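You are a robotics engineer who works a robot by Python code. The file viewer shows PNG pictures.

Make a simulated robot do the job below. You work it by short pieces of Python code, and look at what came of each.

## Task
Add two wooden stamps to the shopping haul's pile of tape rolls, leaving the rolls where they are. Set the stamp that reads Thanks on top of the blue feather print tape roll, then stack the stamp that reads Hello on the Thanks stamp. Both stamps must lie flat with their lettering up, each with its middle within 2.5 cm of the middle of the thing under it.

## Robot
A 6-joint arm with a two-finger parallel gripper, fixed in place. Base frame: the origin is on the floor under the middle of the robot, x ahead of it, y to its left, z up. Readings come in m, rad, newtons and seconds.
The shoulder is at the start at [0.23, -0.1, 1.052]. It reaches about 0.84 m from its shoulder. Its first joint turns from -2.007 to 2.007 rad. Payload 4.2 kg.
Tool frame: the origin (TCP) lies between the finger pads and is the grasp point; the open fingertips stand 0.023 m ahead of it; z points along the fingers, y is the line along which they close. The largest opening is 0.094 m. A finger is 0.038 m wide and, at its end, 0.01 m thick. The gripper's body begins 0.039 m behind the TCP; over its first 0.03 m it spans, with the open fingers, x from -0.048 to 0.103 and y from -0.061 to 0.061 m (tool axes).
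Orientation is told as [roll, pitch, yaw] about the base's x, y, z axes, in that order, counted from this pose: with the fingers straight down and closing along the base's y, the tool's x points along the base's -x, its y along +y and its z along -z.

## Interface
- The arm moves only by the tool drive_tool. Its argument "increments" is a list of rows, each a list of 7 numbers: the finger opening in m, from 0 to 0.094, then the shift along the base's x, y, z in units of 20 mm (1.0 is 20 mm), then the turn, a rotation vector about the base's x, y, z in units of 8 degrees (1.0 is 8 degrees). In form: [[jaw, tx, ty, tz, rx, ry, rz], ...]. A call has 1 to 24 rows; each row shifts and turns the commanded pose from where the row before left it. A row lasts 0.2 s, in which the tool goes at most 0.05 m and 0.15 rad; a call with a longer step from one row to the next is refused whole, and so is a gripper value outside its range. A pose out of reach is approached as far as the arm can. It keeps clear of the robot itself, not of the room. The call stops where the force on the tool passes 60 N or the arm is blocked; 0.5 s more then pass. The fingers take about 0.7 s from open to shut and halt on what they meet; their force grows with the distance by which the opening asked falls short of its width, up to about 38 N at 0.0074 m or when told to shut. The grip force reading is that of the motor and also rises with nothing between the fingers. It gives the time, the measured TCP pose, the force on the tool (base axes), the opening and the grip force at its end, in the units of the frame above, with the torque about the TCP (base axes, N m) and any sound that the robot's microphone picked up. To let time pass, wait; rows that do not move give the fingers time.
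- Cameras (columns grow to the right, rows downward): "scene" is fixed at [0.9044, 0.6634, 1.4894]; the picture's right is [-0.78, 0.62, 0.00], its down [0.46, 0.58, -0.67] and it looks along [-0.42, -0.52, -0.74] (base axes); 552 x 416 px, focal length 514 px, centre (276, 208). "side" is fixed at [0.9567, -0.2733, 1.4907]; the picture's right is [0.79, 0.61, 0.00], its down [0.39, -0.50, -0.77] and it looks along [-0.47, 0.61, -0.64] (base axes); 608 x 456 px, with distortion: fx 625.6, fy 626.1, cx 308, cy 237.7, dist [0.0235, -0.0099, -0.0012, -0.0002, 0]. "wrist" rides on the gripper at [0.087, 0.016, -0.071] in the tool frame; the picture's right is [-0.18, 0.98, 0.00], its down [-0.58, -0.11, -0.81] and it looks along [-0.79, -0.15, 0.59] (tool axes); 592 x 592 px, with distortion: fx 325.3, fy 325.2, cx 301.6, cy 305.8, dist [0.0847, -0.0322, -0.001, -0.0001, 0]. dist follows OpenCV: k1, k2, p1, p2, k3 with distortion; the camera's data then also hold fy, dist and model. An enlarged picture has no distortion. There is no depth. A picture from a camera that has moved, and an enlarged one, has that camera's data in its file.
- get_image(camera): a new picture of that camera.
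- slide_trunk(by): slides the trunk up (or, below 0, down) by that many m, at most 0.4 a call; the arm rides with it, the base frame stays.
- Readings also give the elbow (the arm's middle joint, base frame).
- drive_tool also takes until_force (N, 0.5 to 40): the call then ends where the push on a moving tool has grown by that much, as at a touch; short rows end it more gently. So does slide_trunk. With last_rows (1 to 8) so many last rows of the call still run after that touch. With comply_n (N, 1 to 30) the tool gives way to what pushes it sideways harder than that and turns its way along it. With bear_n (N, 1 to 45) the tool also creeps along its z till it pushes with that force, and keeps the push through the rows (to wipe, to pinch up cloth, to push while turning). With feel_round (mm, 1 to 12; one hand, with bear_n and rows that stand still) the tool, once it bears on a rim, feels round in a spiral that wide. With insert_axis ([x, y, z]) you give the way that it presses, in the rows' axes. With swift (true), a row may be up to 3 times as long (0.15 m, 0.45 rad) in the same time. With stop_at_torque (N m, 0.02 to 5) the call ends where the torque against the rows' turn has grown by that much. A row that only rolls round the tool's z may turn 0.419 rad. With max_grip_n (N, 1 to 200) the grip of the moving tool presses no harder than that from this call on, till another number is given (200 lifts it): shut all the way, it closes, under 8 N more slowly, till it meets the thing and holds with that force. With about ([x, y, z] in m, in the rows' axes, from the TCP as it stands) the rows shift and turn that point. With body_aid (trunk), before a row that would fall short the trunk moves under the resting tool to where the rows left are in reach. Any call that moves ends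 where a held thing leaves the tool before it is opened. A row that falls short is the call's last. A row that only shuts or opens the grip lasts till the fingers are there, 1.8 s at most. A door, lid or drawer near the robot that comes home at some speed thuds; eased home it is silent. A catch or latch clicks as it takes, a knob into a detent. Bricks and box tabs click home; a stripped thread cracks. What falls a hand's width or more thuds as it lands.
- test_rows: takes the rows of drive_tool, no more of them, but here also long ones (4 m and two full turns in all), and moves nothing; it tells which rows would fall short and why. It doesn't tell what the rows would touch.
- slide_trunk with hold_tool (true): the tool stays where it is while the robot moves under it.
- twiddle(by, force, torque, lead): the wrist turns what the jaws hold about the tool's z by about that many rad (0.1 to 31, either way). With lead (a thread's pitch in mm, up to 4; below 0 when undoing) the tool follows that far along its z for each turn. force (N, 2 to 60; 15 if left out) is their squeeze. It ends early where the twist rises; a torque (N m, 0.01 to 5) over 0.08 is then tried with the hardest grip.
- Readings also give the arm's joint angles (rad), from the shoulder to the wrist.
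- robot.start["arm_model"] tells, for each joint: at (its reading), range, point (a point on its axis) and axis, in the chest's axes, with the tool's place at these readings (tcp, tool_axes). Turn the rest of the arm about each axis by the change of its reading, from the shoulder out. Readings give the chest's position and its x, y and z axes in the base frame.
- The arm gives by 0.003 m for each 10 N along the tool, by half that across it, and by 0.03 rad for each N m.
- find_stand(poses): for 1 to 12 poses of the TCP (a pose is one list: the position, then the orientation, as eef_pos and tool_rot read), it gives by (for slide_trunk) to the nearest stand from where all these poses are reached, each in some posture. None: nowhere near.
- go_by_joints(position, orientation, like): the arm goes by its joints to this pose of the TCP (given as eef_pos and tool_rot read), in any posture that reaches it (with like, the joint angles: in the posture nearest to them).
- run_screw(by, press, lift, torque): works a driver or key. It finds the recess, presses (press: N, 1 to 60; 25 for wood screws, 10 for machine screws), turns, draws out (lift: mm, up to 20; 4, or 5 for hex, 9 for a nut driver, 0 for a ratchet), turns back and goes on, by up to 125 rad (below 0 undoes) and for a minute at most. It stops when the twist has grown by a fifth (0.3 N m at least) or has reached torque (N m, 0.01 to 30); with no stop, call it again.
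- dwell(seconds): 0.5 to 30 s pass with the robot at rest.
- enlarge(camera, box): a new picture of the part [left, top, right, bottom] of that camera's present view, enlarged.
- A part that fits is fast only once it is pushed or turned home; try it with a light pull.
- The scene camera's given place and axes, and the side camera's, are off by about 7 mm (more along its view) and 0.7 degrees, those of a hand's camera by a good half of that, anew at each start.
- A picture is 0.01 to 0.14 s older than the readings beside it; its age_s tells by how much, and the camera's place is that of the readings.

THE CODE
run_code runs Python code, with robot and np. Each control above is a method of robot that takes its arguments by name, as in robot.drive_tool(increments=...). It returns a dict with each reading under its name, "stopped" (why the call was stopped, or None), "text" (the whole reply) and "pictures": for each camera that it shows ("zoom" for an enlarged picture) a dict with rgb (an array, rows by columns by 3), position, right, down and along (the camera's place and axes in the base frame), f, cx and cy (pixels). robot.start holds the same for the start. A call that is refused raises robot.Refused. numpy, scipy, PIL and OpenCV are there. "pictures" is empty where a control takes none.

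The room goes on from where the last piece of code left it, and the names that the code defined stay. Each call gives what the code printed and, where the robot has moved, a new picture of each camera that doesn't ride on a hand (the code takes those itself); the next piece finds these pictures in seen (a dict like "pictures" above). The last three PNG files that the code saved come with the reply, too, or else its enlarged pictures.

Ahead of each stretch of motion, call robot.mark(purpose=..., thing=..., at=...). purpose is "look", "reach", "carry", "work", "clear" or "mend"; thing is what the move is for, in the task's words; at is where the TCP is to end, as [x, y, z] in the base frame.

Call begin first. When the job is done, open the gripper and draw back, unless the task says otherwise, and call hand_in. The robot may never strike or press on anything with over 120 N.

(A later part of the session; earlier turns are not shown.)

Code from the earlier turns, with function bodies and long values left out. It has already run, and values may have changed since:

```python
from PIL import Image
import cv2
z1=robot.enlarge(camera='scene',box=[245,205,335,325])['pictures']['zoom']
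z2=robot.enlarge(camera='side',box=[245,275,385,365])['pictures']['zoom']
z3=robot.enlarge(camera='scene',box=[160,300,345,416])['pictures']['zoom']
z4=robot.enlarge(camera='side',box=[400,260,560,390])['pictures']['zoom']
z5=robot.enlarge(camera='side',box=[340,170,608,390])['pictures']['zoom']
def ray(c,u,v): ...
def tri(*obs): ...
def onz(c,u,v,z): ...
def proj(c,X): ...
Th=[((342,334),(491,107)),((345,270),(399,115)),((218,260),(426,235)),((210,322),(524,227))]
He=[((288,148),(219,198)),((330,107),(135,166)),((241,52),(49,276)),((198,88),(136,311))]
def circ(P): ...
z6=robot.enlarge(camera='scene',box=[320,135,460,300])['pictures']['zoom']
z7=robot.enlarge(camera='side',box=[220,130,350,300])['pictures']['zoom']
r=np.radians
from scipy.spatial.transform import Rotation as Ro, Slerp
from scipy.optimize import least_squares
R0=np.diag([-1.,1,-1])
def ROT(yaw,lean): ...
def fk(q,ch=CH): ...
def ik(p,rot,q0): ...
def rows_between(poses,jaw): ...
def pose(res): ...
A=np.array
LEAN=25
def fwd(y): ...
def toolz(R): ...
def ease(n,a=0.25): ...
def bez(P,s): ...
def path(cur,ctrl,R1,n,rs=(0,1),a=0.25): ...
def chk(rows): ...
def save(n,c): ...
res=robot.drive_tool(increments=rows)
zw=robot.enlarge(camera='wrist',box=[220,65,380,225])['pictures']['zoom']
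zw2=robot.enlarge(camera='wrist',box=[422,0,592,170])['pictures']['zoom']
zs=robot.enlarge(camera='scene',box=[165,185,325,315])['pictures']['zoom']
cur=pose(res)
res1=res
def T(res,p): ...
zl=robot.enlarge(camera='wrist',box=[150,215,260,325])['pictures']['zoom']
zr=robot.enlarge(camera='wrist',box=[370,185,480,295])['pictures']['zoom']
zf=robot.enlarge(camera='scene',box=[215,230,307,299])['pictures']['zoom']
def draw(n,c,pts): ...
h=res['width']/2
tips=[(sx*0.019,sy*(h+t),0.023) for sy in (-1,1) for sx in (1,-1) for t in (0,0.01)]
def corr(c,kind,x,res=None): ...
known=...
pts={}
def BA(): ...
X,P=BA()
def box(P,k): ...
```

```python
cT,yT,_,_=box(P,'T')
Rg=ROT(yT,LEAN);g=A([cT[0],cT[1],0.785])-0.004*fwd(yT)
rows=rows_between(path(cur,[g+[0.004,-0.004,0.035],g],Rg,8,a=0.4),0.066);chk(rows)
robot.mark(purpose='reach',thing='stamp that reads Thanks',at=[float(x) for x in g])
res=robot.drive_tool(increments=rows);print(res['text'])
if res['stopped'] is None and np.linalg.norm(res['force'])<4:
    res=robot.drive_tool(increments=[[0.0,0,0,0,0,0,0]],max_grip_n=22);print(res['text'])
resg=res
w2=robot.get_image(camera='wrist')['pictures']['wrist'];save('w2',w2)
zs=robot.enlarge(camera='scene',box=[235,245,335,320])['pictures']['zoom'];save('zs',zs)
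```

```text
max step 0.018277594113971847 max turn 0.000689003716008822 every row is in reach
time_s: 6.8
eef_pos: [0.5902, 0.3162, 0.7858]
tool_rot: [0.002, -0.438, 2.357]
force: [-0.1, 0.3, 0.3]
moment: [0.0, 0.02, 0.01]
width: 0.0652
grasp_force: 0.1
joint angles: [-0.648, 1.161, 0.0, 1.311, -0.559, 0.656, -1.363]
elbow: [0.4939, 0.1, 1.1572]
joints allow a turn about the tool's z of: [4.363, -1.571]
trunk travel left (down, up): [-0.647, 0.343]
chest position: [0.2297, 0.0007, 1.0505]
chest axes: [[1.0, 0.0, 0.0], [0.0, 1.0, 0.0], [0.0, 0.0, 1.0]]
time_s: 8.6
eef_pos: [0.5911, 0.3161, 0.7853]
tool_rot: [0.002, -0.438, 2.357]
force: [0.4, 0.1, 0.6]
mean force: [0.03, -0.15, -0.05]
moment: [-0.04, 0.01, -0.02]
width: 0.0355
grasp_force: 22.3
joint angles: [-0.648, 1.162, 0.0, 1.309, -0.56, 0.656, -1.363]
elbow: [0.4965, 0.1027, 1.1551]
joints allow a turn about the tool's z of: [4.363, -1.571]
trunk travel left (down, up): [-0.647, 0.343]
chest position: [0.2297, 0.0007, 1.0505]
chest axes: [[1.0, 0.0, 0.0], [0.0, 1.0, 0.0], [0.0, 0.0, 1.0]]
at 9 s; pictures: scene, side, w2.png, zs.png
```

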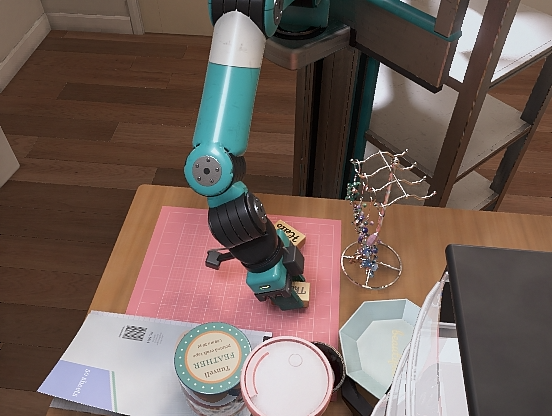

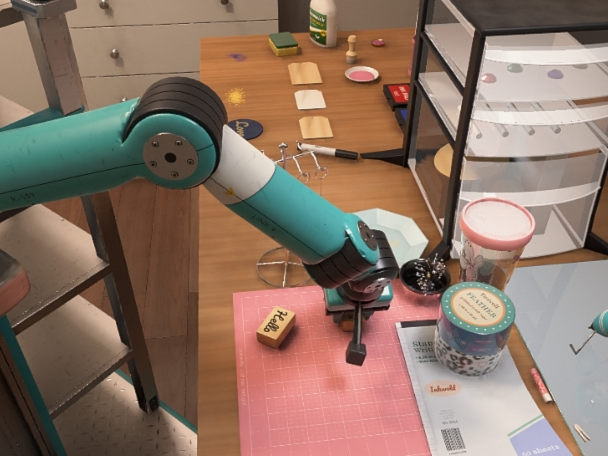

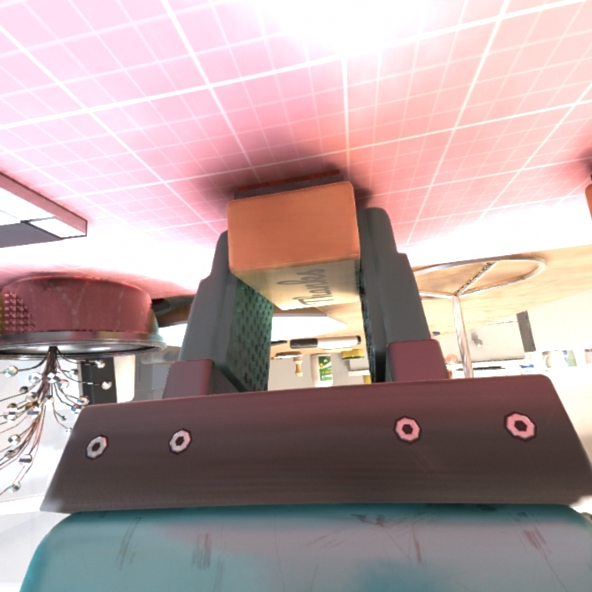

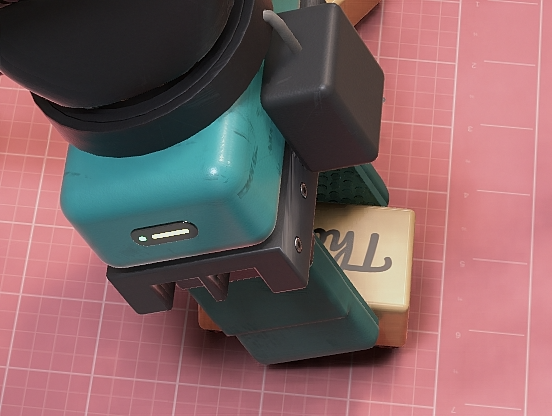

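```python
zr_=P['roll'][2]
c1=circ([onz(corr(z4,'side',X),u,v,zr_) for u,v in [(167,150),(280,75),(427,180),(315,258),(200,215),(390,115)]])
c2=circ([onz(corr(z3,'scene',X),u,v,zr_) for u,v in [(43,250),(170,136),(272,215),(150,350),(80,175),(70,320)]])
t1=circ([onz(corr(z3,'scene',X),u,v,0.927) for u,v in [(241,305),(375,177),(518,310),(290,210),(470,210),(270,400)]])
print(c1,c2,t1)
roll=(c1[0]+c2[0])/2
YP=55;Rp=ROT(YP,LEAN)
pl=A([*roll,zr_+0.033])-0.0035*fwd(YP)
cur=pose(res)
hov=pl+[0,0,0.016]
ps=path(cur,[cur[0]+[0,0,0.11],[0.64,0.33,0.97],[pl[0]-0.005,pl[1],0.965],hov],Rp,18,rs=(0.08,0.88),a=0.25)
def clear(ps):
    body=[(x,y,z) for x in (-0.026,0,0.026) for y in (-0.061,0,0.061) for z in (-0.039,-0.09)]+[(x,y,z) for x in (0.08,0.11) for y in (0,0.035) for z in (-0.05,-0.085)]+[(-0.048,y,-0.05) for y in (-0.025,0.025)]
    for p,R in ps:
        W=[p+R.as_matrix()@R0@A(b) for b in body];y=np.degrees(R.as_euler('xyz')[2])
        W+=[p+[0,0,-0.033]+fwd(y)*(0.0035+a)+fwd(y+90)*b for a in (-0.031,0.031) for b in (-0.018,0.018)]
        W=A(W)
        def d(c,rad,top): return np.min(np.hypot(np.maximum(0,np.linalg.norm(W[:,:2]-c,axis=1)-rad),np.maximum(0,W[:,2]-top)))
        yield p,d(roll,0.053,zr_),d(t1[0],0.054,0.928),d(A([0.43,0.35]),0.08,1.0)
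cl=list(clear(ps))
for c in cl: print(c[0],np.round(c[1:],3))
rows=rows_between(ps,0.0);chk(rows)
if min(min(c[1:]) for c in cl)>0.014:
    robot.mark(purpose='carry',thing='stamp that reads Thanks',at=[float(x) for x in pl])
    res=robot.drive_tool(increments=rows);print(res['text'])
    w3=robot.get_image(camera='wrist')['pictures']['wrist'];save('w3',w3)
    zs=robot.enlarge(camera='scene',box=[150,290,290,395])['pictures']['zoom'];save('zs',zs)
    zd=robot.enlarge(camera='side',box=[410,235,570,355])['pictures']['zoom'];save('zd',zd)
```

```text
(array([0.7679, 0.3691]), np.float64(0.052045102447915215)) (array([0.7681, 0.3695]), np.float64(0.0510961132523289)) (array([0.7341, 0.48  ]), np.float64(0.05342745091453164))
[0.5911 0.3161 0.7853] [0.052 0.102 0.046]
[0.5911 0.3161 0.7889] [0.052 0.102 0.046]
[0.5914 0.3162 0.7995] [0.055 0.102 0.046]
[0.5927 0.3166 0.8165] [0.057 0.101 0.047]
[0.5963 0.3176 0.839 ] [0.057 0.098 0.052]
[0.6038 0.3198 0.8652] [0.064 0.093 0.052]
[0.6146 0.3229 0.888 ] [0.077 0.088 0.055]
[0.6284 0.3269 0.9073] [0.081 0.087 0.063]
[0.6446 0.3317 0.9227] [0.071 0.082 0.075]
[0.6628 0.337  0.9341] [0.062 0.067 0.092]
[0.6823 0.3428 0.9414] [0.059 0.055 0.111]
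[0.7022 0.3486 0.9444] [0.061 0.048 0.126]
[0.7214 0.3542 0.9431] [0.059 0.035 0.137]
[0.7388 0.3592 0.9375] [0.054 0.028 0.148]
[0.753  0.3632 0.9277] [0.044 0.027 0.153]
[0.761  0.3654 0.9171] [0.033 0.028 0.157]
[0.7646 0.3662 0.908 ] [0.024 0.029 0.16 ]
[0.7658 0.3664 0.902 ] [0.018 0.029 0.161]
[0.766  0.3665 0.8998] [0.016 0.027 0.161]
max step 0.027330092243414126 max turn 0.12890646539702946 every row is in reach
time_s: 12.6
eef_pos: [0.7649, 0.3667, 0.8994]
tool_rot: [-0.004, -0.435, 0.965]
force: [0.9, 0.4, -0.4]
moment: [-0.02, -0.01, 0.0]
width: 0.0355
grasp_force: 22.4
joint angles: [-0.672, 1.19, 0.0, 0.784, -0.162, 0.742, -0.157]
elbow: [0.4956, 0.11, 1.1502]
joints allow a turn about the tool's z of: [3.142, -2.793]
trunk travel left (down, up): [-0.647, 0.343]
chest position: [0.2298, 0.0007, 1.0505]
chest axes: [[1.0, 0.0, -0.0001], [0.0, 1.0, 0.0], [0.0001, 0.0, 1.0]]
at 13 s; pictures: scene, side, w3.png, zs.png, zd.png
```

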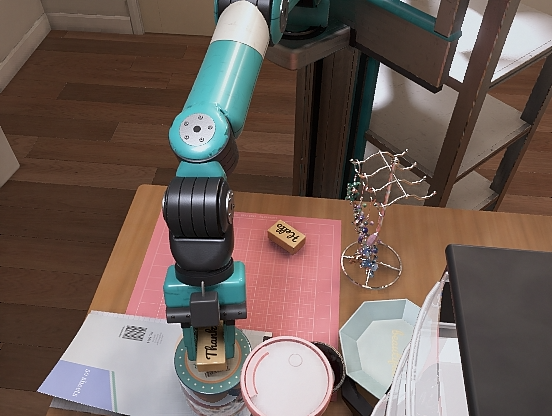

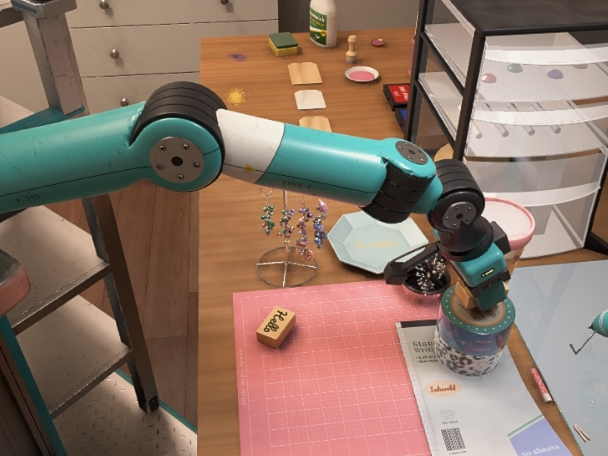

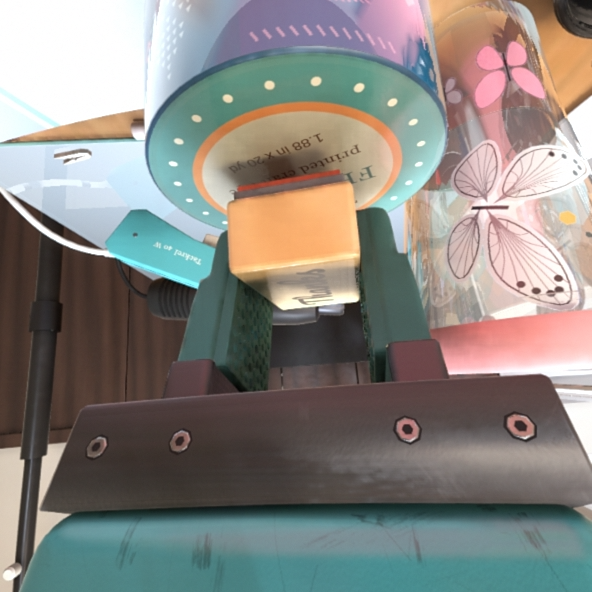

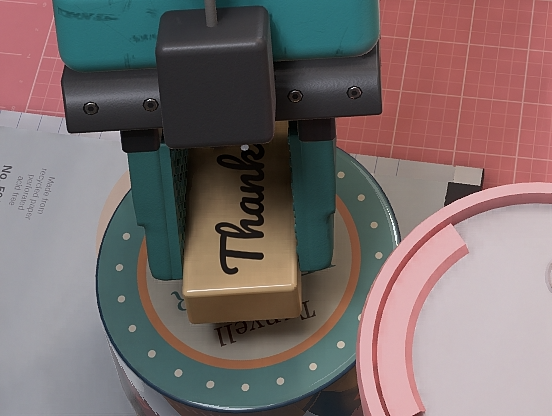

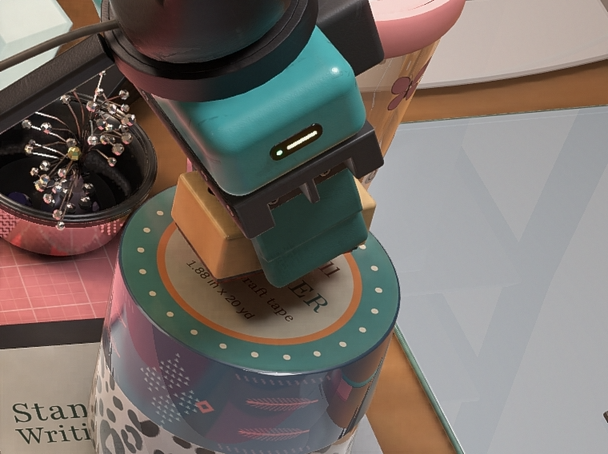

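```python
print(circ([onz(corr(w3,'wrist',X),u,v,zr_) for u,v in [(146,150),(200,74),(300,48),(400,66),(446,130),(420,187),(175,207)]]))
steps=[3,4,3,2,1.5,1,1,1,0.8,0.7]
res=robot.drive_tool(increments=[[0,0,0,-s/20,0,0,0] for s in steps],until_force=2.5);print(res['text'])
w4=robot.get_image(camera='wrist')['pictures']['wrist'];save('w4',w4)
zd=robot.enlarge(camera='side',box=[410,235,570,355])['pictures']['zoom'];save('zd',zd)
```

```text
(array([0.769, 0.368]), np.float64(0.05154741425493579))
time_s: 15.0
eef_pos: [0.7653, 0.3672, 0.8846]
tool_rot: [-0.002, -0.435, 0.965]
force: [0.1, -0.5, 0.0]
moment: [0.0, -0.01, -0.01]
width: 0.0355
grasp_force: 22.1
joint angles: [-0.67, 1.218, 0.0, 0.773, -0.162, 0.723, -0.161]
elbow: [0.4974, 0.115, 1.1371]
joints allow a turn about the tool's z of: [3.142, -2.793]
trunk travel left (down, up): [-0.647, 0.343]
chest position: [0.2297, 0.0007, 1.0505]
chest axes: [[1.0, 0.0, 0.0], [0.0, 1.0, 0.0], [0.0, 0.0, 1.0]]
stopped in row 9: the force on the tool changed by as much as was asked; the commanded pose now lies on the row's line, as far along as the tool got
at 15 s; pictures: scene, side, w4.png, zd.png
```

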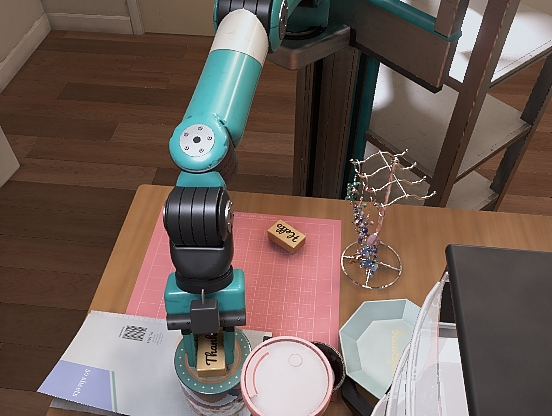

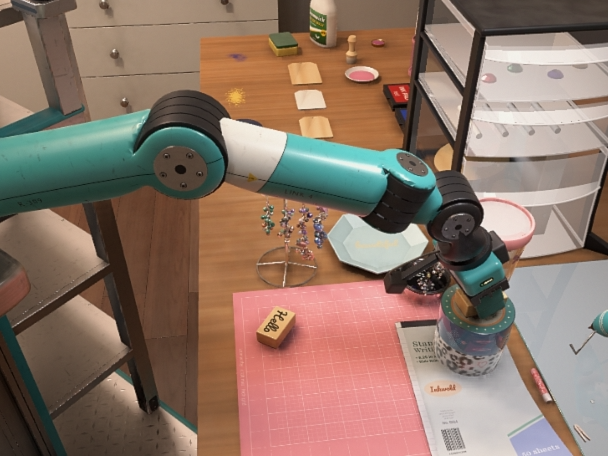

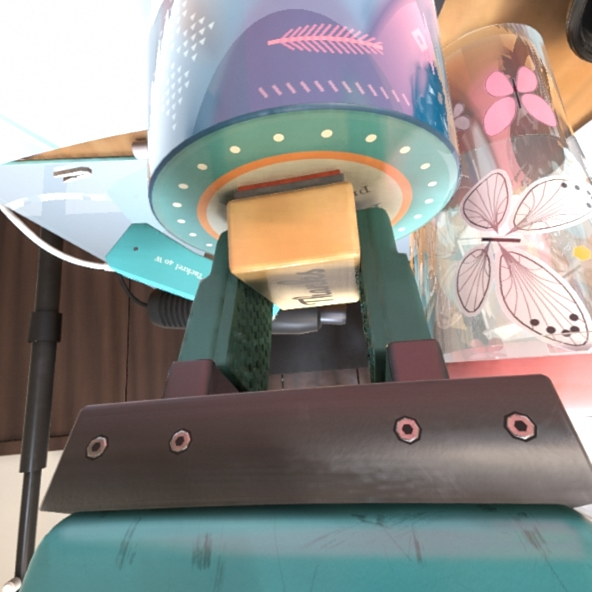

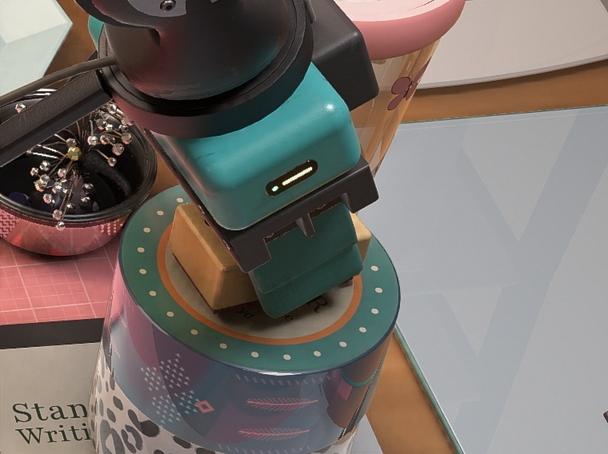

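```python
resp=res;cur=pose(res)
up=cur[0]-0.055*toolz(Rp)
robot.mark(purpose='clear',thing='stamp that reads Thanks',at=[float(x) for x in up])
rows=[[0.064,0,0,0,0,0,0]]+rows_between(path(cur,[up],cur[1],4,a=0.4),0.064)
res=robot.drive_tool(increments=rows);print(res['text'])
cur=pose(res)
cH,yH,_,_=box(P,'H')
Rh=ROT(yH,LEAN);gh=A([cH[0],cH[1],0.785])-0.004*fwd(yH)
preh=gh-0.06*toolz(Rh)
ps=path(cur,[[0.66,0.29,0.97],[0.535,0.19,0.93],preh],Rh,14,a=0.3)
rows=rows_between(ps,0.064);chk(rows)
cl=list(clear(ps));print(np.min([c[1:] for c in cl],0))
if res['stopped'] is None:
    robot.mark(purpose='reach',thing='stamp that reads Hello',at=[float(x) for x in gh])
    res=robot.drive_tool(increments=rows);print(res['text'])
    w5=robot.get_image(camera='wrist')['pictures']['wrist'];draw('w5',corr(w5,'wrist',X),[P['H%d'%i] for i in range(4)])
    zs=robot.enlarge(camera='scene',box=[160,310,270,393])['pictures']['zoom'];save('zs',zs)
    zd=robot.enlarge(camera='side',box=[420,255,540,345])['pictures']['zoom'];save('zd',zd)
```

```text
time_s: 16.6
eef_pos: [0.7517, 0.3458, 0.935]
tool_rot: [-0.004, -0.435, 0.965]
force: [0.4, 0.5, 0.4]
moment: [0.01, 0.0, 0.0]
width: 0.0644
grasp_force: 0.0
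joint angles: [-0.658, 1.04, 0.0, 0.981, -0.164, 0.695, -0.175]
elbow: [0.4845, 0.0942, 1.1989]
joints allow a turn about the tool's z of: [3.142, -2.793]
trunk travel left (down, up): [-0.647, 0.343]
chest position: [0.2298, 0.0007, 1.0505]
chest axes: [[1.0, 0.0, -0.0001], [0.0, 1.0, 0.0], [0.0001, 0.0, 1.0]]
max step 0.036873237211226956 max turn 0.08058103910968341 every row is in reach
[0.0512 0.0442 0.0604]
time_s: 19.8
eef_pos: [0.5231, 0.195, 0.8383]
tool_rot: [-0.001, -0.437, 1.754]
force: [-0.2, 0.8, -0.2]
moment: [0.02, -0.01, -0.03]
width: 0.0644
grasp_force: 0.1
joint angles: [-0.543, 0.747, 0.0, 2.142, -0.41, 0.086, -1.143]
elbow: [0.4573, 0.0367, 1.2835]
joints allow a turn about the tool's z of: [4.014, -1.745]
trunk travel left (down, up): [-0.647, 0.343]
chest position: [0.2298, 0.0007, 1.0505]
chest axes: [[1.0, 0.0, -0.0001], [0.0, 1.0, 0.0], [0.0001, 0.0, 1.0]]
at 20 s; pictures: scene, side, w5.png, zs.png, zd.png
```

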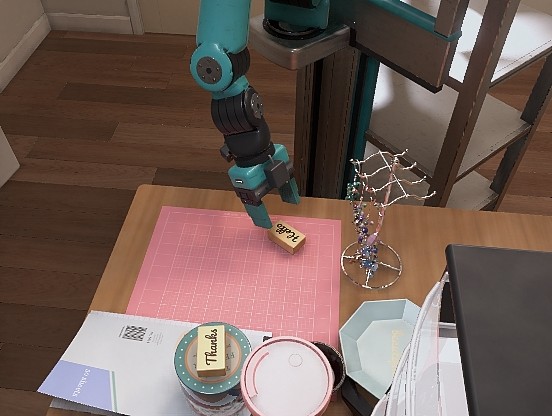

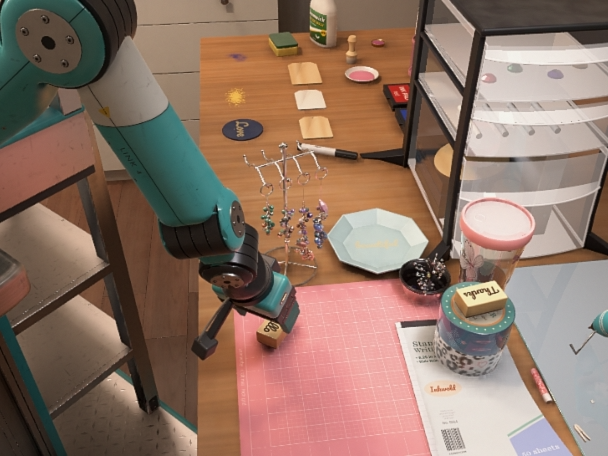

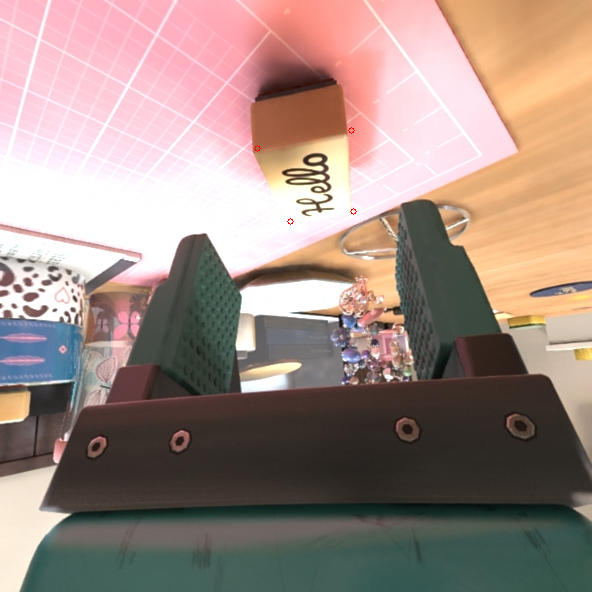

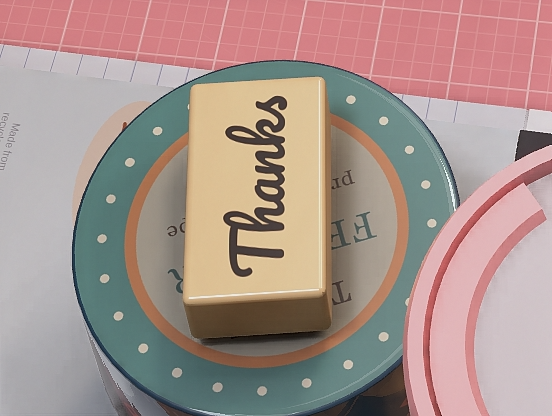

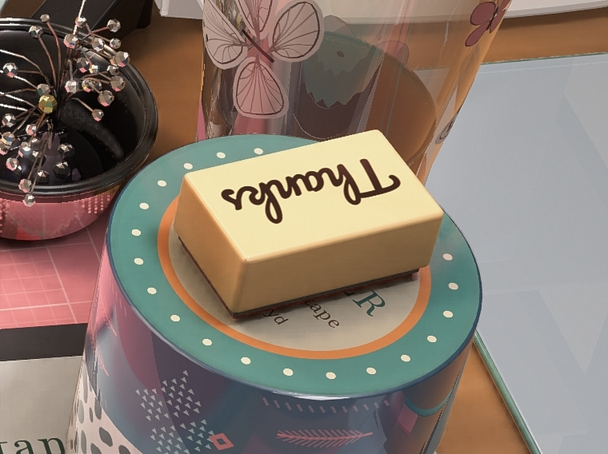

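```python
Q={}
for i,(a,b) in enumerate([((182,299),(444,212)),((327,291),(379,129)),((326,76),(183,174)),((190,83),(244,262))]):
    Q['T%d'%i],e=tri((corr(zs,'scene',X),*a),(corr(zd,'side',X),*b));print(Q['T%d'%i],e)
cT2,yT2,_,_=box(Q,'T');print(box(Q,'T'),'off roll',cT2[:2]-roll)
cw=corr(w5,'wrist',X)
dd=np.mean([onz(cw,254,152,cH[2])-P['H3'],onz(cw,347,133,cH[2])-P['H2']],0);print('wrist offset',dd)
gh=gh+0.7*dd
cur=pose(res)
rows=rows_between(path(cur,[gh-0.025*toolz(Rh),gh],Rh,7,a=0.4),0.064)
robot.mark(purpose='reach',thing='stamp that reads Hello',at=[float(x) for x in gh])
res=robot.drive_tool(increments=rows);print(res['text'])
if res['stopped'] is None and np.linalg.norm(res['force'])<4:
    res=robot.drive_tool(increments=[[0.0,0,0,0,0,0,0]],max_grip_n=22);print(res['text'])
resh=res
w6=robot.get_image(camera='wrist')['pictures']['wrist'];save('w6',w6)
zs=robot.enlarge(camera='scene',box=[235,195,335,270])['pictures']['zoom'];save('zs',zs)
```

```text
[0.8008 0.3836 0.8788] [0.0001, 0.0001]
[0.7717 0.4042 0.878 ] [0.0006, 0.0006]
[0.7368 0.3543 0.8775] [0.0003, 0.0003]
[0.766  0.3335 0.8778] [0.0001, 0.0001]
(array([0.7688, 0.3689, 0.878 ]), np.float64(55.11154464183108), np.float64(0.06098723569777979), np.float64(0.035754234385072754)) off roll [ 0.0008 -0.0004]
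wrist offset [0.0014 0.0015 0.0001]
time_s: 21.6
eef_pos: [0.5182, 0.2168, 0.7856]
tool_rot: [0.001, -0.437, 1.754]
force: [0.7, 0.6, -0.6]
moment: [-0.01, -0.01, -0.03]
width: 0.0644
grasp_force: 0.1
joint angles: [-0.602, 0.902, 0.0, 2.063, -0.398, -0.01, -1.121]
elbow: [0.4777, 0.0661, 1.2397]
joints allow a turn about the tool's z of: [4.014, -1.745]
trunk travel left (down, up): [-0.647, 0.343]
chest position: [0.2298, 0.0007, 1.0505]
chest axes: [[1.0, 0.0, -0.0001], [0.0, 1.0, 0.0], [0.0001, 0.0, 1.0]]
time_s: 23.8
eef_pos: [0.5186, 0.2167, 0.7857]
tool_rot: [0.001, -0.437, 1.754]
force: [0.0, -0.2, 0.4]
mean force: [0.04, -0.05, 0.16]
moment: [0.03, 0.02, 0.01]
width: 0.0352
grasp_force: 22.3
joint angles: [-0.6, 0.902, 0.0, 2.063, -0.398, -0.009, -1.121]
elbow: [0.4777, 0.0661, 1.2397]
joints allow a turn about the tool's z of: [4.014, -1.745]
trunk travel left (down, up): [-0.647, 0.343]
chest position: [0.2298, 0.0007, 1.0505]
chest axes: [[1.0, 0.0, -0.0001], [0.0, 1.0, 0.0], [0.0001, 0.0, 1.0]]
at 24 s; pictures: scene, side, w6.png, zs.png
```

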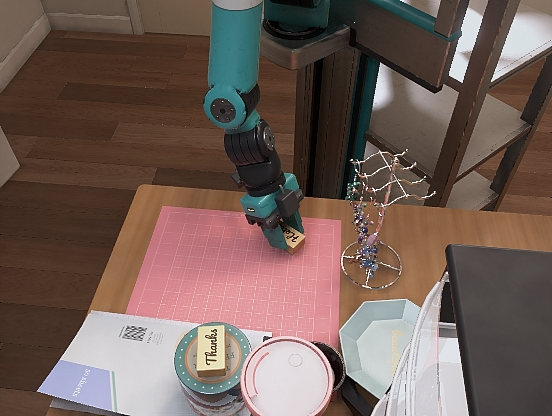

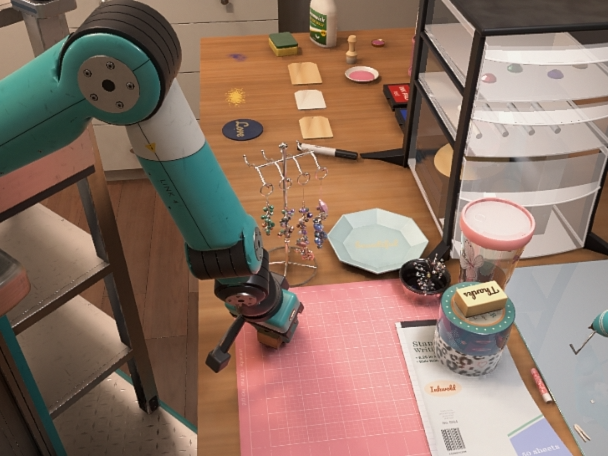

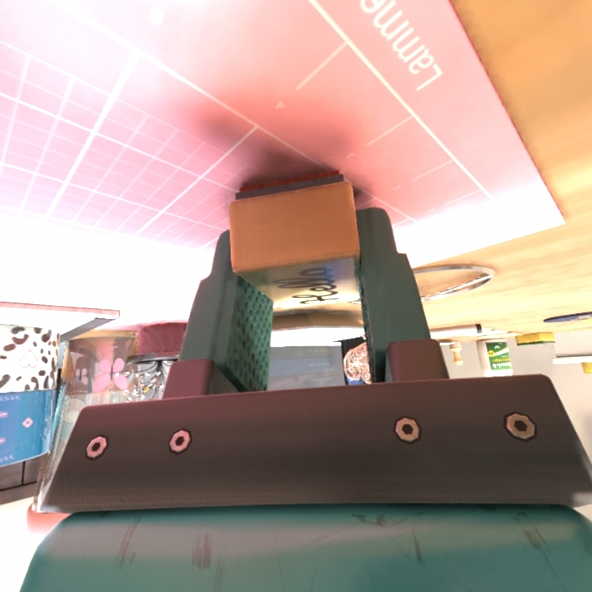

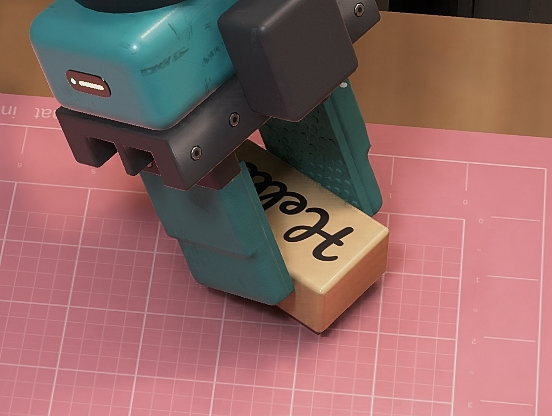

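```python
cur=pose(res)
pl2=A([0.7658,0.3670,0.9108]);hov=pl2+[0,0,0.014]
ps=path(cur,[cur[0]+[0,0,0.12],[0.62,0.26,1.0],[pl2[0]-0.008,pl2[1]-0.005,0.995],hov],Rp,18,rs=(0.08,0.85),a=0.28)
cl=list(clear(ps))
for c in cl: print(c[0],np.round(c[1:],3))
rows=rows_between(ps,0.0);chk(rows)
if min(min(c[1:]) for c in cl)>0.025:
    robot.mark(purpose='carry',thing='stamp that reads Hello',at=[float(x) for x in pl2])
    res=robot.drive_tool(increments=rows);print(res['text'])
    w7=robot.get_image(camera='wrist')['pictures']['wrist'];save('w7',w7)
    zs=robot.enlarge(camera='scene',box=[150,290,290,395])['pictures']['zoom'];save('zs',zs)
    zd=robot.enlarge(camera='side',box=[410,225,570,345])['pictures']['zoom'];save('zd',zd)
```

```text
[0.5186 0.2167 0.7857] [0.18  0.237 0.041]
[0.5186 0.2167 0.7894] [0.18  0.237 0.041]
[0.5192 0.2169 0.8002] [0.18  0.237 0.041]
[0.5214 0.2179 0.8179] [0.178 0.234 0.042]
[0.5272 0.2207 0.8417] [0.176 0.231 0.043]
[0.5389 0.2264 0.87  ] [0.174 0.223 0.047]
[0.5569 0.2357 0.8983] [0.164 0.209 0.045]
[0.5791 0.2478 0.9226] [0.142 0.186 0.046]
[0.6045 0.2623 0.9423] [0.121 0.161 0.055]
[0.6319 0.2787 0.9571] [0.104 0.134 0.073]
[0.66   0.2961 0.9667] [0.092 0.11  0.094]
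[0.6877 0.3138 0.971 ] [0.087 0.083 0.112]
[0.7134 0.3308 0.9699] [0.086 0.059 0.132]
[0.7357 0.346  0.9634] [0.08  0.041 0.146]
[0.7514 0.3569 0.9531] [0.069 0.033 0.151]
[0.7601 0.3631 0.9422] [0.058 0.03  0.157]
[0.7641 0.3659 0.933 ] [0.049 0.029 0.16 ]
[0.7655 0.3668 0.9269] [0.043 0.029 0.161]
[0.7658 0.367  0.9248] [0.041 0.029 0.161]
max step 0.03523940284038204 max turn 0.07961293017138364 every row is in reach
time_s: 25.8
eef_pos: [0.5692, 0.2419, 0.9122]
tool_rot: [0.004, -0.435, 1.508]
force: [-0.1, 0.3, 0.1]
moment: [-0.02, -0.02, 0.03]
width: 0.0152
grasp_force: 0.0
joint angles: [-0.616, 0.628, 0.0, 1.957, -0.349, 0.26, -0.752]
elbow: [0.4229, 0.0364, 1.3129]
joints allow a turn about the tool's z of: [3.665, -2.269]
trunk travel left (down, up): [-0.647, 0.343]
chest position: [0.2297, 0.0007, 1.0505]
chest axes: [[1.0, 0.0, 0.0], [0.0, 1.0, 0.0], [0.0, 0.0, 1.0]]
stopped in row 7: the held thing left the tool; the commanded pose is now the measured one
at 26 s; pictures: scene, side, w7.png, zs.png, zd.png
```

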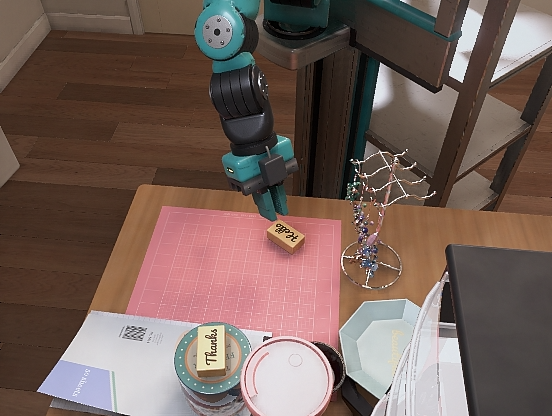

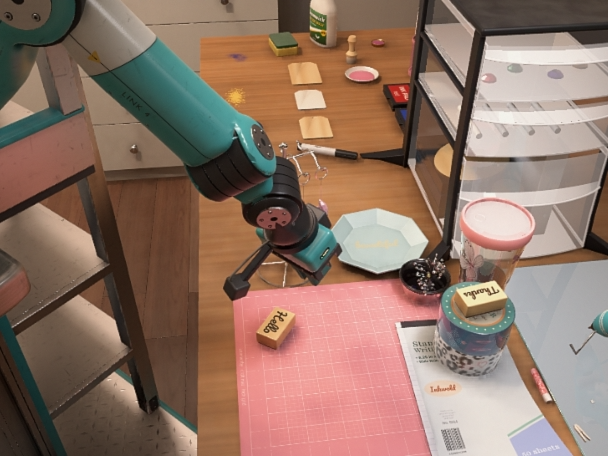

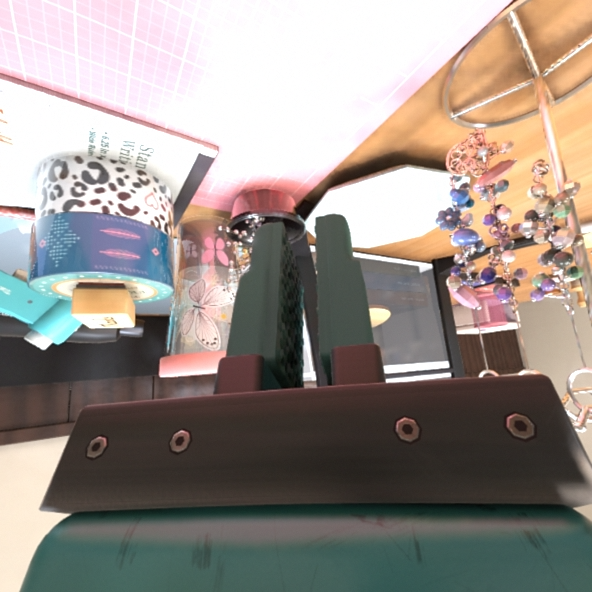

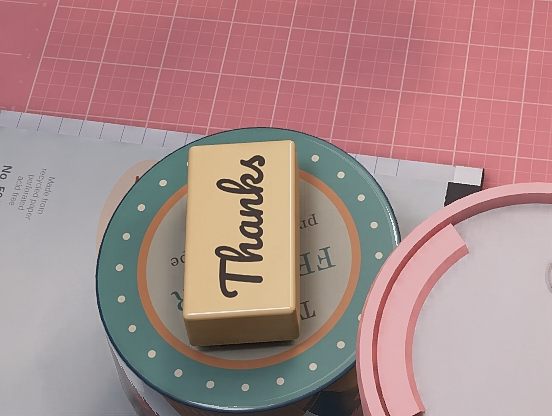

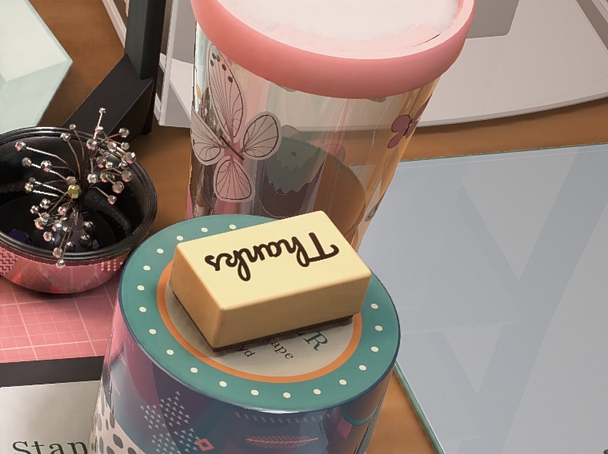

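```python
z8=robot.enlarge(camera='scene',box=[240,203,332,272])['pictures']['zoom']
z9=robot.enlarge(camera='side',box=[226,288,328,364])['pictures']['zoom']
draw('z8',corr(z8,'scene',X),[P['H%d'%i] for i in range(4)]);draw('z9',corr(z9,'side',X),[P['H%d'%i] for i in range(4)])
rr=robot.get_image(camera='wrist');print(rr['text'])
```

```text
taken
at 26 s; pictures: z8.png, z9.png
```

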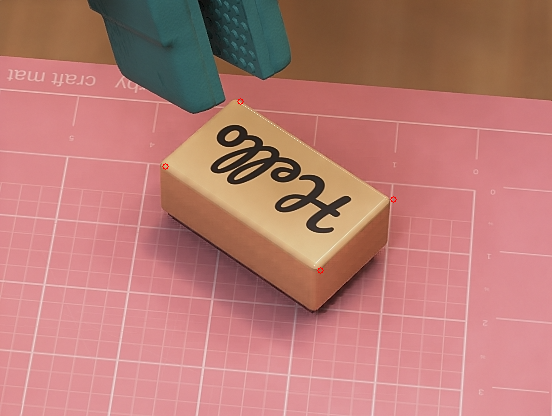

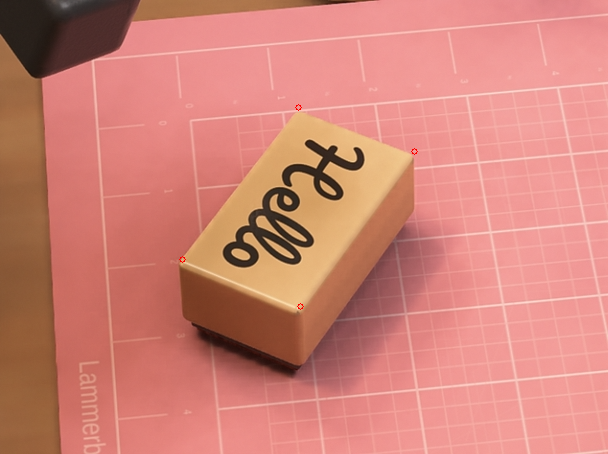

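```python
for i,(a,b) in enumerate([((317,269),(413,155)),((390,198),(297,111)),((236,99),(180,262)),((160,166),(301,310))]):
    Q['H%d'%i],e=tri((corr(z8,'scene',X),*a),(corr(z9,'side',X),*b))
cH2,yH2,_,_=box(Q,'H');print(box(Q,'H'))
cur=pose(res)
Rh=ROT(yH2,LEAN);gh=A([cH2[0],cH2[1],0.783])+0.7*dd-0.003*fwd(yH2)
ps=path(cur,[[0.53,0.2,0.89],gh-0.07*toolz(Rh),gh-0.04*toolz(Rh),gh],Rh,12,rs=(0,0.6),a=0.35)
rows=rows_between(ps,0.064);chk(rows)
robot.mark(purpose='mend',thing='stamp that reads Hello',at=[float(x) for x in gh])
res=robot.drive_tool(increments=rows,max_grip_n=200);print(res['text'])
if res['stopped'] is None and np.linalg.norm(res['force'])<4:
    res=robot.drive_tool(increments=[[0.0,0,0,0,0,0,0]]);print(res['text'])
resh=res
w6=robot.get_image(camera='wrist')['pictures']['wrist'];save('w6',w6)
zs=robot.enlarge(camera='scene',box=[235,195,335,270])['pictures']['zoom'];save('zs',zs)
```

```text
(array([0.5173, 0.2197, 0.7774]), np.float64(100.83385137444063), np.float64(0.06030640184841808), np.float64(0.03505445167451533))
max step 0.020497351850654228 max turn 0.05340154896104655 every row is in reach
time_s: 28.9
eef_pos: [0.5164, 0.2188, 0.7835]
tool_rot: [0.0, -0.439, 1.758]
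force: [0.1, 0.0, -0.1]
moment: [-0.01, 0.01, 0.01]
width: 0.0638
grasp_force: 0.1
joint angles: [-0.607, 0.909, 0.0, 2.058, -0.398, -0.01, -1.121]
elbow: [0.4734, 0.0726, 1.2408]
joints allow a turn about the tool's z of: [4.014, -1.745]
trunk travel left (down, up): [-0.647, 0.343]
chest position: [0.2297, 0.0007, 1.0505]
chest axes: [[1.0, 0.0, 0.0], [0.0, 1.0, 0.0], [0.0, 0.0, 1.0]]
time_s: 29.9
eef_pos: [0.5165, 0.2189, 0.7833]
tool_rot: [0.0, -0.439, 1.758]
force: [0.2, -0.6, 0.3]
mean force: [-0.04, 0.21, 0.43]
moment: [0.06, 0.03, 0.0]
width: 0.0349
grasp_force: 37.6
joint angles: [-0.606, 0.909, 0.0, 2.056, -0.4, -0.01, -1.121]
elbow: [0.4734, 0.0726, 1.2408]
joints allow a turn about the tool's z of: [4.014, -1.745]
trunk travel left (down, up): [-0.647, 0.343]
chest position: [0.2297, 0.0007, 1.0505]
chest axes: [[1.0, 0.0, 0.0], [0.0, 1.0, 0.0], [0.0, 0.0, 1.0]]
at 30 s; pictures: scene, side, w6.png, zs.png
```

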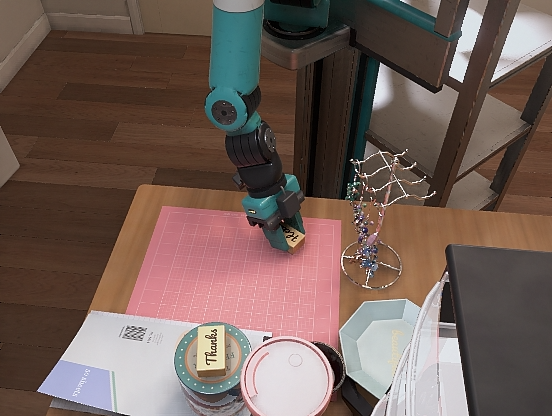

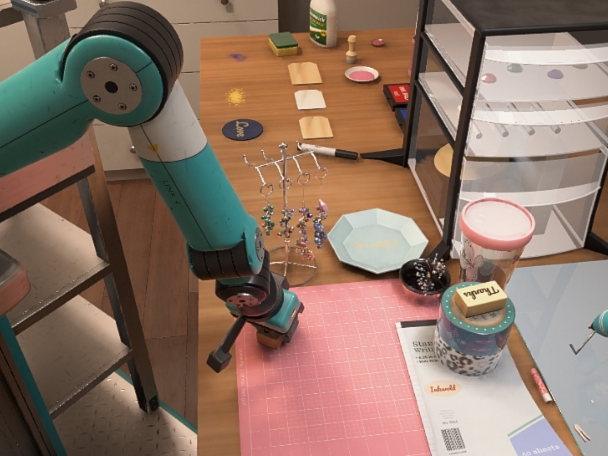

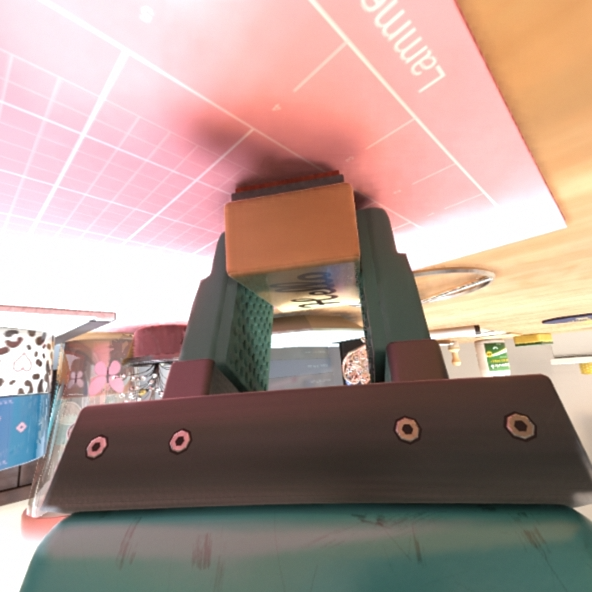

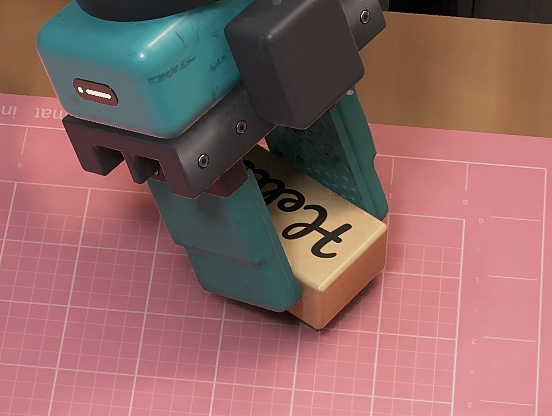

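```python
cur=pose(res)
off=float((A([*cH2[:2],0])+0.7*dd-cur[0])@fwd(yH2));print('stamp middle ahead of TCP',off)
pl2=A([cT2[0]-0.0008,cT2[1],0.9108-0.002])-off*fwd(YP)
robot.mark(purpose='carry',thing='stamp that reads Hello',at=[float(x) for x in pl2])
res=robot.drive_tool(increments=[[0,0,0,s/20,0,0,0] for s in (1.5,3,5,7,8,5.5)]);print(res['text'])
w7=robot.get_image(camera='wrist')['pictures']['wrist'];save('w7',w7)
```

```text
stamp middle ahead of TCP 0.001410105147385462
time_s: 31.6
eef_pos: [0.5168, 0.2187, 0.813]
tool_rot: [0.0, -0.439, 1.758]
force: [0.0, 0.0, -0.3]
moment: [0.0, -0.02, 0.04]
width: 0.0349
grasp_force: 37.5
joint angles: [-0.606, 0.829, 0.0, 2.082, -0.398, 0.042, -1.1]
elbow: [0.464, 0.06, 1.2611]
joints allow a turn about the tool's z of: [4.014, -1.92]
trunk travel left (down, up): [-0.647, 0.343]
chest position: [0.2298, 0.0007, 1.0505]
chest axes: [[1.0, 0.0, -0.0001], [0.0, 1.0, 0.0], [0.0001, 0.0, 1.0]]
at 32 s; pictures: scene, side, w7.png
```

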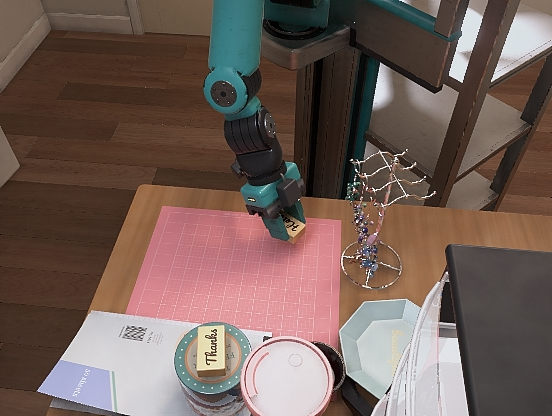

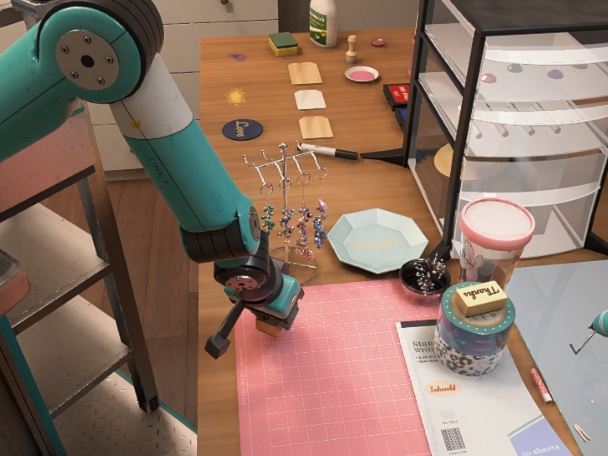

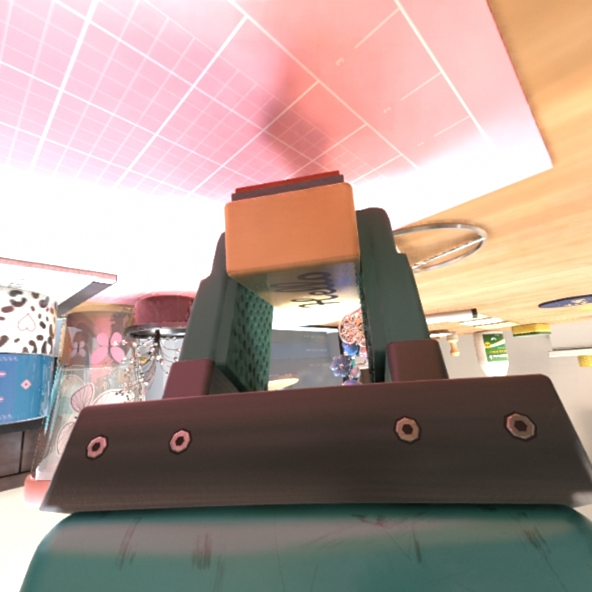

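```python
cur=pose(res);hov=pl2+[0,0,0.013]
ps=path(cur,[cur[0]+[0.025,0.005,0.075],[0.64,0.275,0.975],[pl2[0]-0.01,pl2[1]-0.006,0.98],hov],ROT(YP,25.15),19,rs=(0.0,0.85),a=0.28)
cl=list(clear(ps))
for c in cl[10:]: print(c[0],np.round(c[1:],3))
rows=rows_between(ps,0.0);chk(rows)
if min(min(c[1:]) for c in cl)>0.025:
    res=robot.drive_tool(increments=rows);print(res['text'])
    w7=robot.get_image(camera='wrist')['pictures']['wrist'];save('w7',w7)
    zs=robot.enlarge(camera='scene',box=[150,290,290,395])['pictures']['zoom'];save('zs',zs)
    zd=robot.enlarge(camera='side',box=[410,225,570,345])['pictures']['zoom'];save('zd',zd)
```

```text
[0.6574 0.294  0.946 ] [0.075 0.112 0.093]
[0.6819 0.3097 0.953 ] [0.07  0.089 0.108]
[0.7051 0.3251 0.9562] [0.072 0.066 0.123]
[0.7261 0.3393 0.9554] [0.072 0.048 0.138]
[0.7439 0.3516 0.9503] [0.066 0.037 0.148]
[0.7557 0.3599 0.9427] [0.059 0.032 0.154]
[0.7624 0.3645 0.9347] [0.051 0.03  0.159]
[0.7656 0.3667 0.9279] [0.044 0.029 0.161]
[0.7669 0.3675 0.9234] [0.04  0.029 0.162]
[0.7672 0.3677 0.9218] [0.038 0.029 0.162]
max step 0.031635506014042615 max turn 0.06853694416110334 every row is in reach
time_s: 35.9
eef_pos: [0.7681, 0.3681, 0.9216]
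tool_rot: [-0.004, -0.436, 0.97]
force: [0.1, 0.3, -1.2]
moment: [-0.02, 0.01, -0.01]
width: 0.0353
grasp_force: 37.8
joint angles: [-0.667, 1.178, 0.0, 0.74, -0.175, 0.798, -0.15]
elbow: [0.4928, 0.1063, 1.153]
joints allow a turn about the tool's z of: [3.142, -2.793]
trunk travel left (down, up): [-0.647, 0.343]
chest position: [0.2298, 0.0007, 1.0505]
chest axes: [[1.0, 0.0, -0.0001], [0.0, 1.0, 0.0], [0.0001, 0.0, 1.0]]
at 36 s; pictures: scene, side, w7.png, zs.png, zd.png
```

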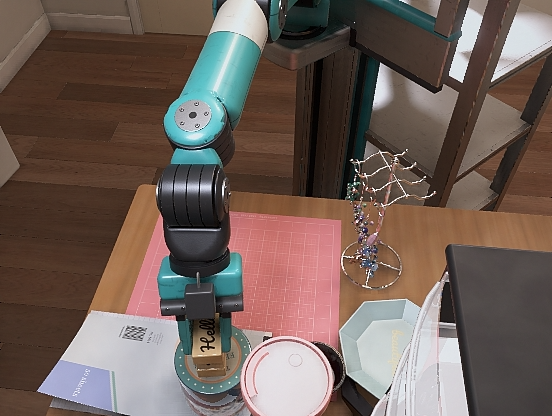

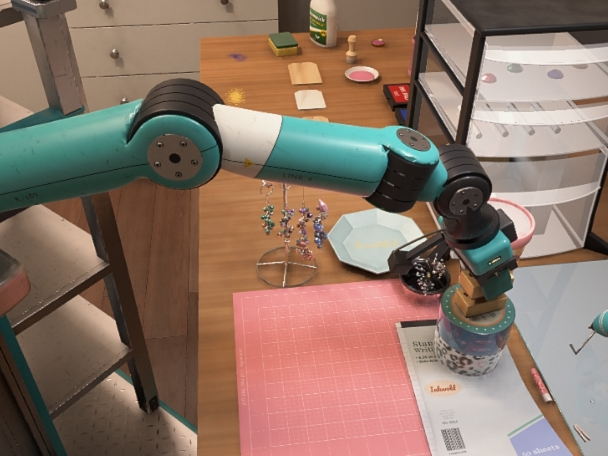

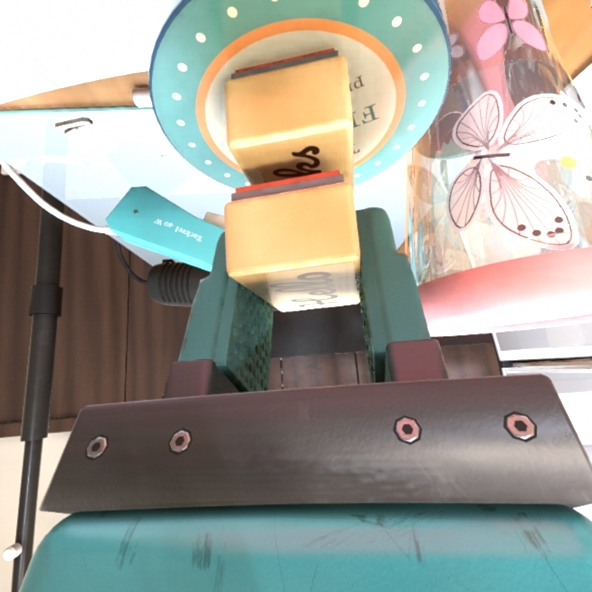

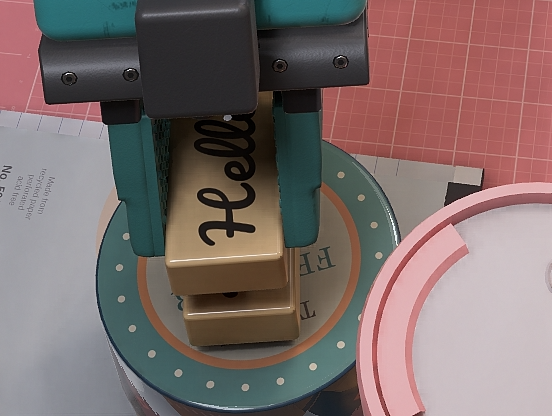

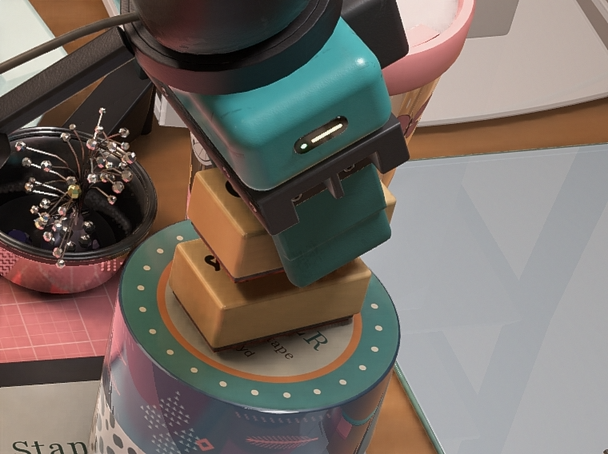

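```python
steps=[3,3.5,2.5,1.5,1,1,1,1,0.8,0.7,0.6]
res=robot.drive_tool(increments=[[0,0,0,-s/20,0,0,0] for s in steps],until_force=2.5);print(res['text'])
w8=robot.get_image(camera='wrist')['pictures']['wrist'];save('w8',w8)
zd=robot.enlarge(camera='side',box=[420,245,540,335])['pictures']['zoom'];save('zd',zd)
```

```text
time_s: 37.7
eef_pos: [0.7676, 0.3677, 0.9102]
tool_rot: [-0.003, -0.436, 0.97]
force: [-0.7, -0.2, 1.3]
moment: [0.02, 0.03, -0.01]
width: 0.0353
grasp_force: 37.5
joint angles: [-0.667, 1.189, 0.0, 0.749, -0.171, 0.775, -0.154]
elbow: [0.4974, 0.109, 1.1499]
joints allow a turn about the tool's z of: [3.142, -2.793]
trunk travel left (down, up): [-0.647, 0.343]
chest position: [0.2297, 0.0007, 1.0505]
chest axes: [[1.0, 0.0, 0.0], [0.0, 1.0, 0.0], [0.0, 0.0, 1.0]]
stopped in row 7: the force on the tool changed by as much as was asked; the commanded pose now lies on the row's line, as far along as the tool got
at 38 s; pictures: scene, side, w8.png, zd.png
```

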